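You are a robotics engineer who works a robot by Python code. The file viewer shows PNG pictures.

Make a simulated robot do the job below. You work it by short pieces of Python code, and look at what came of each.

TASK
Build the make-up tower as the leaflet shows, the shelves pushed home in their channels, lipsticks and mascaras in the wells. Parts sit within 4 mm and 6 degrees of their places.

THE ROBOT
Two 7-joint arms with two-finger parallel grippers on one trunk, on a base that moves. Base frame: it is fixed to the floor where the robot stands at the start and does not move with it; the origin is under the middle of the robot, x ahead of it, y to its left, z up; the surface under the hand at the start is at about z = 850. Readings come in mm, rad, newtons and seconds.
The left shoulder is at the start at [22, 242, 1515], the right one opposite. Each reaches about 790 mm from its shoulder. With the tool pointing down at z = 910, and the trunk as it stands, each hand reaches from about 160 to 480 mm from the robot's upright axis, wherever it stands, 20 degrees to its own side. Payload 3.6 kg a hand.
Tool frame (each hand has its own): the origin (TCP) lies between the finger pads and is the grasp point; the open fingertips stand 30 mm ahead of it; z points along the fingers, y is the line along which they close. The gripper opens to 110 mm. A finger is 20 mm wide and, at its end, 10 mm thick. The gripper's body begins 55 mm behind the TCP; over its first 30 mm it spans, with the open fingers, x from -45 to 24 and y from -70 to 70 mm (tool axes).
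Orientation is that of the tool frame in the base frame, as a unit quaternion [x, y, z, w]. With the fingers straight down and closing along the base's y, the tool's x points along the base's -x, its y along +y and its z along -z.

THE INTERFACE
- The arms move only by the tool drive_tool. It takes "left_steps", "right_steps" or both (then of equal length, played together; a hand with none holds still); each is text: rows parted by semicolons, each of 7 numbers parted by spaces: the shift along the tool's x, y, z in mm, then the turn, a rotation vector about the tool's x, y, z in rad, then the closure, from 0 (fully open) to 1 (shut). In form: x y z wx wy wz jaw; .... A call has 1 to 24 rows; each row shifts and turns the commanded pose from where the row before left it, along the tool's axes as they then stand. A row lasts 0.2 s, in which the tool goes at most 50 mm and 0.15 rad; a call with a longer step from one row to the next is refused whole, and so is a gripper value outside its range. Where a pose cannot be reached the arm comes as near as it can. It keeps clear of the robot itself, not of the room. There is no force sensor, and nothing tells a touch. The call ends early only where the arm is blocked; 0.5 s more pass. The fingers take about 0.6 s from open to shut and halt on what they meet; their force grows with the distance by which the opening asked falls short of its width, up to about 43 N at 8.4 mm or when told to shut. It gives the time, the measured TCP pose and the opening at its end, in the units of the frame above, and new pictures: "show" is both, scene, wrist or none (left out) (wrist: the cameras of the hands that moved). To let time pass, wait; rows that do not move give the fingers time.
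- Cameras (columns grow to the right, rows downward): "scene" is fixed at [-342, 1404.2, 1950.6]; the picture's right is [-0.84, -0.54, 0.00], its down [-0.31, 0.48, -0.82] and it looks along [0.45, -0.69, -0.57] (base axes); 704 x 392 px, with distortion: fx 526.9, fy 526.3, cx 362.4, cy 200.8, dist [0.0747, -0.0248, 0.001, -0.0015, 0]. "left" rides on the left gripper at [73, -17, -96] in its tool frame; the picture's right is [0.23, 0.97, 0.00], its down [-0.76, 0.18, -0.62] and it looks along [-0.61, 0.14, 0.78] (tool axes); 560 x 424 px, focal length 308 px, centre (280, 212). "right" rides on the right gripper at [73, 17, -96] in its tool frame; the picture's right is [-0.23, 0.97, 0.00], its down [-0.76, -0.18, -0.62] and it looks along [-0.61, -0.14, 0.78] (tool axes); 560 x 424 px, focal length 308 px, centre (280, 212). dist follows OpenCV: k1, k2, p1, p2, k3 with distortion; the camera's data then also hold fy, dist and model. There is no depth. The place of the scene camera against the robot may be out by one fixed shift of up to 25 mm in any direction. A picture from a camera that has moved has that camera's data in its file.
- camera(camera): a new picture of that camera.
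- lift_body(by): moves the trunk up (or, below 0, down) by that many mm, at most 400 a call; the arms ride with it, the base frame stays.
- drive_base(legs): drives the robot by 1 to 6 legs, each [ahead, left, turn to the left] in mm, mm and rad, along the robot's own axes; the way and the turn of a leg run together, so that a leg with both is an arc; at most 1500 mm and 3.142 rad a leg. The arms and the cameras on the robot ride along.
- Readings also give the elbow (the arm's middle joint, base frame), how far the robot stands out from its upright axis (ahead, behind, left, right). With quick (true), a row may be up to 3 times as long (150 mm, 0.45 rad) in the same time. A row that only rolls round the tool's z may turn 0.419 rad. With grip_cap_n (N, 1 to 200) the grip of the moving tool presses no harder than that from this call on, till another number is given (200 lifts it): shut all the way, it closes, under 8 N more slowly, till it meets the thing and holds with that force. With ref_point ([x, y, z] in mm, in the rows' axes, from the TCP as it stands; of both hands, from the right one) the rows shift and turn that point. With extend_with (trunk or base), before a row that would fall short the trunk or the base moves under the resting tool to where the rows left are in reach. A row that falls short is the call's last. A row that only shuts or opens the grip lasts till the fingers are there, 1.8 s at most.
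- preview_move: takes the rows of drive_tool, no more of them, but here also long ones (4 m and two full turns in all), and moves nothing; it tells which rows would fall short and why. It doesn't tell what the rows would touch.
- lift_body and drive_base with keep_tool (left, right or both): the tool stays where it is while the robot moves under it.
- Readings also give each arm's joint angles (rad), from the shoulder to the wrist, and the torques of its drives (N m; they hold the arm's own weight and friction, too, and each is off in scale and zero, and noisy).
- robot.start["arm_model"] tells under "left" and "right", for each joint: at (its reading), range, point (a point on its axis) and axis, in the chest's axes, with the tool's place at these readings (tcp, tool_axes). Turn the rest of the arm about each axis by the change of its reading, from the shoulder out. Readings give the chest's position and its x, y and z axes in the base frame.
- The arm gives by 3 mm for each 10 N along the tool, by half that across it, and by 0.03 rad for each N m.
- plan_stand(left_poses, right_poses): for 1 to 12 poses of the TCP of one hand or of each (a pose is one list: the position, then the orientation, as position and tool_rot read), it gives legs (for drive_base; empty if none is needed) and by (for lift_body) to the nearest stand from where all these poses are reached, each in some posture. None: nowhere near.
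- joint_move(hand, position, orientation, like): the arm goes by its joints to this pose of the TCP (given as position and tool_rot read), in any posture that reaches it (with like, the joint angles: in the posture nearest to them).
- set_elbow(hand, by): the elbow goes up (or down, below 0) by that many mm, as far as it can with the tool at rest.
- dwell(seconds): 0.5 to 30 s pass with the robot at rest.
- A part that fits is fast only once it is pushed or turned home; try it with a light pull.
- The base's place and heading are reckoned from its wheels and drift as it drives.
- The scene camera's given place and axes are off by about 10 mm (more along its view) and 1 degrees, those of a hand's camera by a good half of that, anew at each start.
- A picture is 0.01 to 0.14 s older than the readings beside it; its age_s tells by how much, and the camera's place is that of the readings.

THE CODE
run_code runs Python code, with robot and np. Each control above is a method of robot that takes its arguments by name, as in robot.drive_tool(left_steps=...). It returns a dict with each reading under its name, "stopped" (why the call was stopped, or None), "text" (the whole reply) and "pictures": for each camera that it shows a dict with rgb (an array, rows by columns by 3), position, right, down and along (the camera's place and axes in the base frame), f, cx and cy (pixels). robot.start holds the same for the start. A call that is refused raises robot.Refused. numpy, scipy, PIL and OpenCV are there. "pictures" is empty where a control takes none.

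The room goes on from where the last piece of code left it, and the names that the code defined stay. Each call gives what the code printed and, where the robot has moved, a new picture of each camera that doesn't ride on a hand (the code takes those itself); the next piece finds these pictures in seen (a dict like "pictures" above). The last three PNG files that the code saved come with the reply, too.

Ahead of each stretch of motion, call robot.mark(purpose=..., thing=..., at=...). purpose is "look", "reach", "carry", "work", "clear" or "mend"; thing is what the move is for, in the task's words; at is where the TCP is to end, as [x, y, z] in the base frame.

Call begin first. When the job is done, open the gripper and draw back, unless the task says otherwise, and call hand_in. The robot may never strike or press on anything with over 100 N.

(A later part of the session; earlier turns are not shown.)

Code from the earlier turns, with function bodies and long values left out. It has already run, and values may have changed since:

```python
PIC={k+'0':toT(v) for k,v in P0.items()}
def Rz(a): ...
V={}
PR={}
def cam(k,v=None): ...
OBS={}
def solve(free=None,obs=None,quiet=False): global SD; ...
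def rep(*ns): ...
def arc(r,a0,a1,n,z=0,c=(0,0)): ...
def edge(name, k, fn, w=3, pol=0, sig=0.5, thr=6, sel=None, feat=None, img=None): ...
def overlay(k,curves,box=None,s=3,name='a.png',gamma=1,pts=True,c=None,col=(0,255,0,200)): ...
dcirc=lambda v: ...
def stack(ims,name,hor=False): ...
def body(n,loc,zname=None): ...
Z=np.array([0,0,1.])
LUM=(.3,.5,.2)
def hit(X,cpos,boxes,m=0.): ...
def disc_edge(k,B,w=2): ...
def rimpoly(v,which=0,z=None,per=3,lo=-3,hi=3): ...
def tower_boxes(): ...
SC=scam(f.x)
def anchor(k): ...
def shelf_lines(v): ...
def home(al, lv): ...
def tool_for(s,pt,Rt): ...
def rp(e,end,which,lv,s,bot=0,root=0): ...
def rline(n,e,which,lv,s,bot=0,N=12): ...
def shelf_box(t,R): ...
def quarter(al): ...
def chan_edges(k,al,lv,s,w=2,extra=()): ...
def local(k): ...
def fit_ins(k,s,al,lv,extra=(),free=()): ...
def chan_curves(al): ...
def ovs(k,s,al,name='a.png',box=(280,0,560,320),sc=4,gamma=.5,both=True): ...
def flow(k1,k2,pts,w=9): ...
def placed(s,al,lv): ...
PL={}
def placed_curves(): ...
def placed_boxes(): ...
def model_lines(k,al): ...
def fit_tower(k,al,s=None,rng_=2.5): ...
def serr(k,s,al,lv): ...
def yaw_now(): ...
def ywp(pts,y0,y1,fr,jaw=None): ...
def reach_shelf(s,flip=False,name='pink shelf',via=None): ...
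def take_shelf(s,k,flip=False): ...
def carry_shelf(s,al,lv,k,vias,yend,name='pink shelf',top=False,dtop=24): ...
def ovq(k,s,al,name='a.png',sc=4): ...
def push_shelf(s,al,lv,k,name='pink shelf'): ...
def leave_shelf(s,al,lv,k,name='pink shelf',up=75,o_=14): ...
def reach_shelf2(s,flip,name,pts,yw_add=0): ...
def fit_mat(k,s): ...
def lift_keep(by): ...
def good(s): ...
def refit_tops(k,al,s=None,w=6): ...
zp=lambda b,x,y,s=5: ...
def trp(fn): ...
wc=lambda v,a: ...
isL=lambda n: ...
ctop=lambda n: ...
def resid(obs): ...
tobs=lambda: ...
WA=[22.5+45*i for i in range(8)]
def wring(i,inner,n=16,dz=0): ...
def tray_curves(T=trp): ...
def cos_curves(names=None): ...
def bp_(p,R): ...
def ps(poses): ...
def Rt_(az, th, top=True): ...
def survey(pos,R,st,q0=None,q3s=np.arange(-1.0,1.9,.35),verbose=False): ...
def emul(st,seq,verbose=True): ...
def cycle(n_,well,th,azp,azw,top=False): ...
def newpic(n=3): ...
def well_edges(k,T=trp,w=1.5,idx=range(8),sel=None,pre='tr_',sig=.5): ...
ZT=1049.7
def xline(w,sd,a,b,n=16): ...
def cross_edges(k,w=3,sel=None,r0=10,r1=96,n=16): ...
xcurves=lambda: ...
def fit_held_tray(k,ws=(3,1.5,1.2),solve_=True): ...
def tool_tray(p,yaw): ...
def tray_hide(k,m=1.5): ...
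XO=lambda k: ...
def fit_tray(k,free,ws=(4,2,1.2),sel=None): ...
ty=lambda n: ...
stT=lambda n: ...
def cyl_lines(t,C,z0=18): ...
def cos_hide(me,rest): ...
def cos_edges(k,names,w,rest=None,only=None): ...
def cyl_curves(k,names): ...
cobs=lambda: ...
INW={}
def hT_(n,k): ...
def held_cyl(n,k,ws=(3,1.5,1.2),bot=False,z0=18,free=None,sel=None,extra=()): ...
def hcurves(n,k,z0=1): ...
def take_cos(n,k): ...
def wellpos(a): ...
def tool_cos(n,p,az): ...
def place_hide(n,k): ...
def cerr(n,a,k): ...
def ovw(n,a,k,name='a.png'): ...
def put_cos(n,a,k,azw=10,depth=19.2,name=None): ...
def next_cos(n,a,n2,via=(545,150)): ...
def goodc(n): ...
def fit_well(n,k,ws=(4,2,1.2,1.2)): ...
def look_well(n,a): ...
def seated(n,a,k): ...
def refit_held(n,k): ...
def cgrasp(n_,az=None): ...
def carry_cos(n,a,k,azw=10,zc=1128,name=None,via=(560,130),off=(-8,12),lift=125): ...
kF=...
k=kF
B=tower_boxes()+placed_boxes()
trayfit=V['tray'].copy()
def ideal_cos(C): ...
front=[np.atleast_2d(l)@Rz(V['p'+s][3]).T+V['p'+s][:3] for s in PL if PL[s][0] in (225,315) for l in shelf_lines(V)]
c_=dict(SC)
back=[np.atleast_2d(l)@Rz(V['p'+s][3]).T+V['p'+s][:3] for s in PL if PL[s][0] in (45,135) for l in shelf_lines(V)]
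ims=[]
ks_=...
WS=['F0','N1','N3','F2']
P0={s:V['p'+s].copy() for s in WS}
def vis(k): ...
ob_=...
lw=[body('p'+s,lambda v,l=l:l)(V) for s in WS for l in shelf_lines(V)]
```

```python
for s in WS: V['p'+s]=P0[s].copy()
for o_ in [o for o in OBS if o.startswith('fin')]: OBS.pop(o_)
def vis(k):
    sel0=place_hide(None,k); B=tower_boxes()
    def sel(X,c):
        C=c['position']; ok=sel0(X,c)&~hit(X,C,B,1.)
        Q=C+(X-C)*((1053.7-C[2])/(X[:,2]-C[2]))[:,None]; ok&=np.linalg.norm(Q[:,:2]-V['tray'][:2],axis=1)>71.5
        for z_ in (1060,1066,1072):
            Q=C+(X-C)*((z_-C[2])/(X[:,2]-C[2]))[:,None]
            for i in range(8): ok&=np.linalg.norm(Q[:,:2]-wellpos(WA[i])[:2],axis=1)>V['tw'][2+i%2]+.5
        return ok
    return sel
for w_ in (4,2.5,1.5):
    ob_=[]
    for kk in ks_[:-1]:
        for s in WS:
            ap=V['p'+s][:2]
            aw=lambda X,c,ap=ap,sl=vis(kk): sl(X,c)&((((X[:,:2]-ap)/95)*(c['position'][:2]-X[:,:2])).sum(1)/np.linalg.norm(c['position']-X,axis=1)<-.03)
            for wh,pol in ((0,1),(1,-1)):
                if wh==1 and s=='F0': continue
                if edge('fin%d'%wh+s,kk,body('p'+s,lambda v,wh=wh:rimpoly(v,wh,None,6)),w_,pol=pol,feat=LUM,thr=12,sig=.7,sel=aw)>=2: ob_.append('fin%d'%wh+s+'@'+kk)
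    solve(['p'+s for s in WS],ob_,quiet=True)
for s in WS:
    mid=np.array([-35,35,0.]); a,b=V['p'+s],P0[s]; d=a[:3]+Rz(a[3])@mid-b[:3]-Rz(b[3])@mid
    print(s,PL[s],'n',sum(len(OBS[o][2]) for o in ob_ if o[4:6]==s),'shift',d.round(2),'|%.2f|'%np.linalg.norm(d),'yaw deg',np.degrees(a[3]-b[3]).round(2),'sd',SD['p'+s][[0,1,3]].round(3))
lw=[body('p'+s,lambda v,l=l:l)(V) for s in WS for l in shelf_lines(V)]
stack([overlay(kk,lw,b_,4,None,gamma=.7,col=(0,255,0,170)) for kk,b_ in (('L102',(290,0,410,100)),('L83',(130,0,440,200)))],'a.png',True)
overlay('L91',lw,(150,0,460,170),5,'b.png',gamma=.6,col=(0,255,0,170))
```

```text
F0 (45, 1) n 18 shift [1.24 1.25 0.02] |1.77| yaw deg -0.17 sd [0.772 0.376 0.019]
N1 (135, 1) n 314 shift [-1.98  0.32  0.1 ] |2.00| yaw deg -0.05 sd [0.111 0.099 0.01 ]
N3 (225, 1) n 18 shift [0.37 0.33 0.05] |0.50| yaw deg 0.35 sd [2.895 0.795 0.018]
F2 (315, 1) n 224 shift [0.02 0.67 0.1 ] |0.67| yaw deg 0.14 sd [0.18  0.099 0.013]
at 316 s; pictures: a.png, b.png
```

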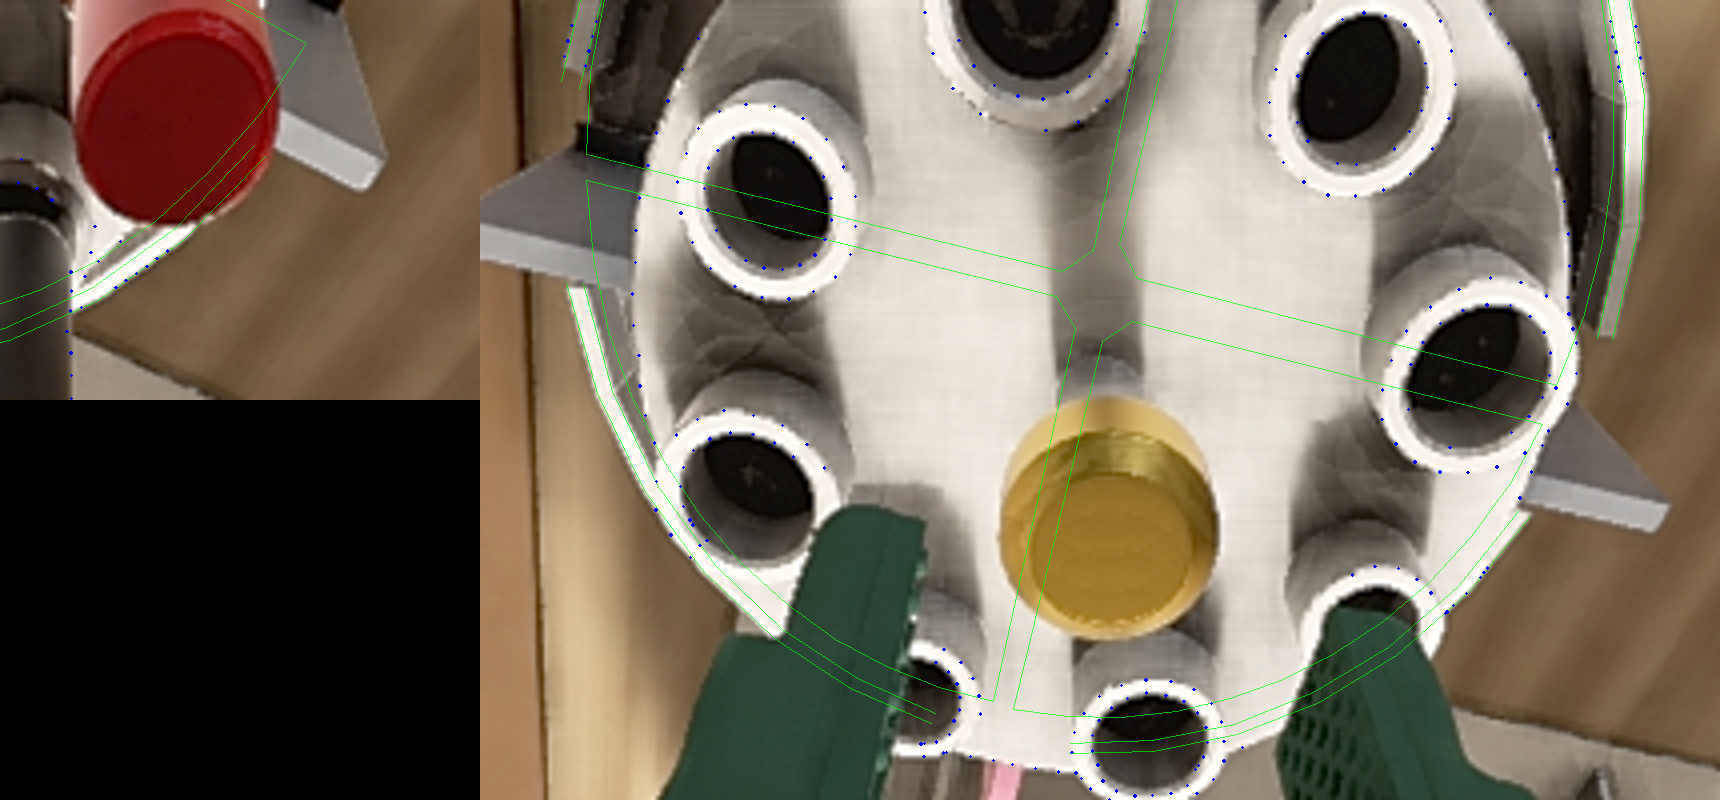

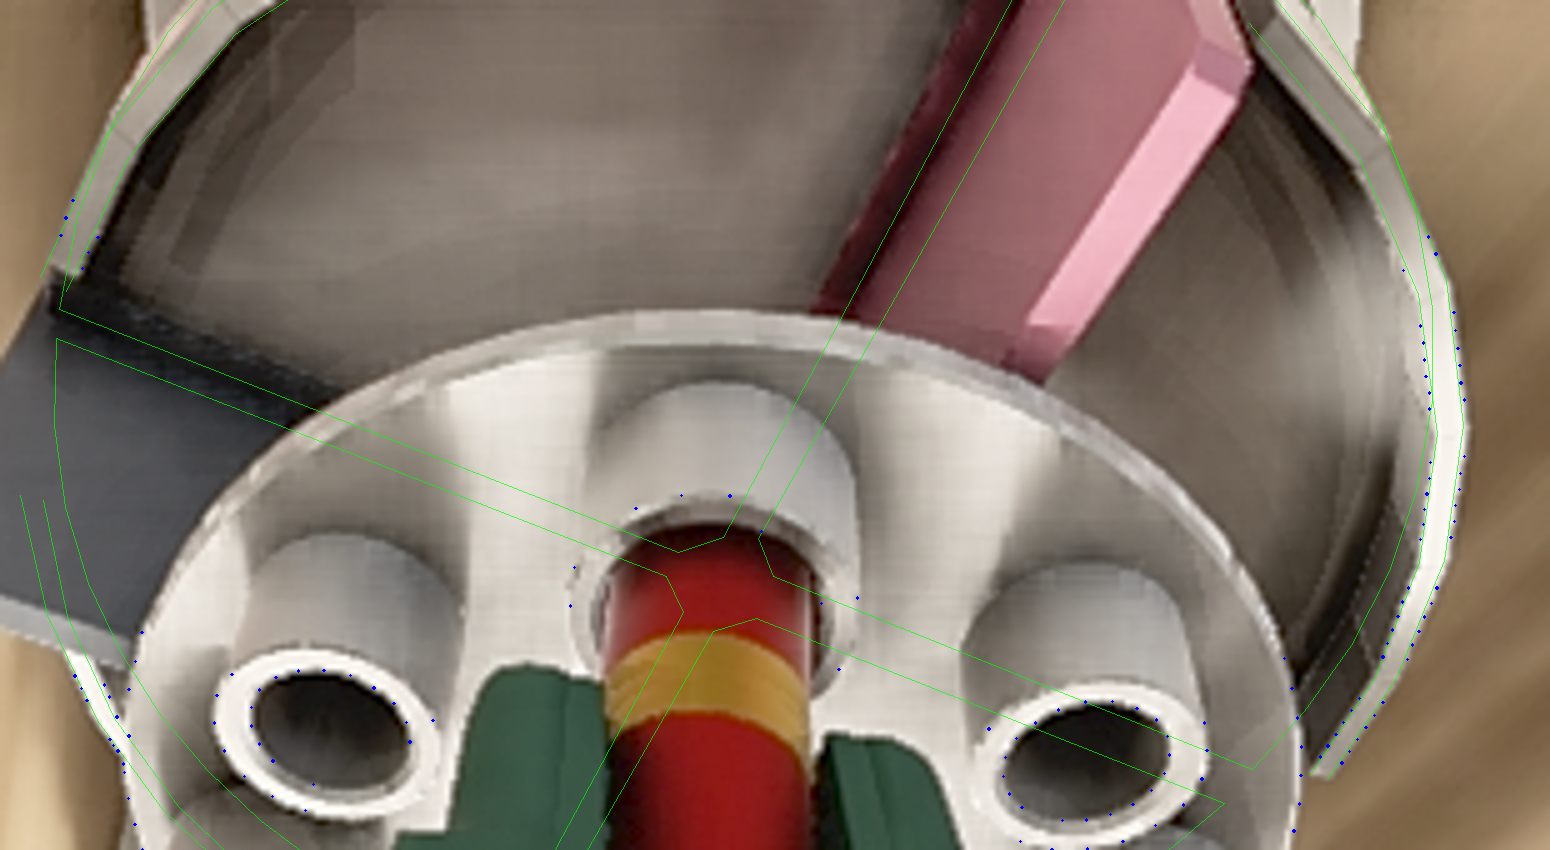

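Request:
hand_in()

```text
Handed in.
```

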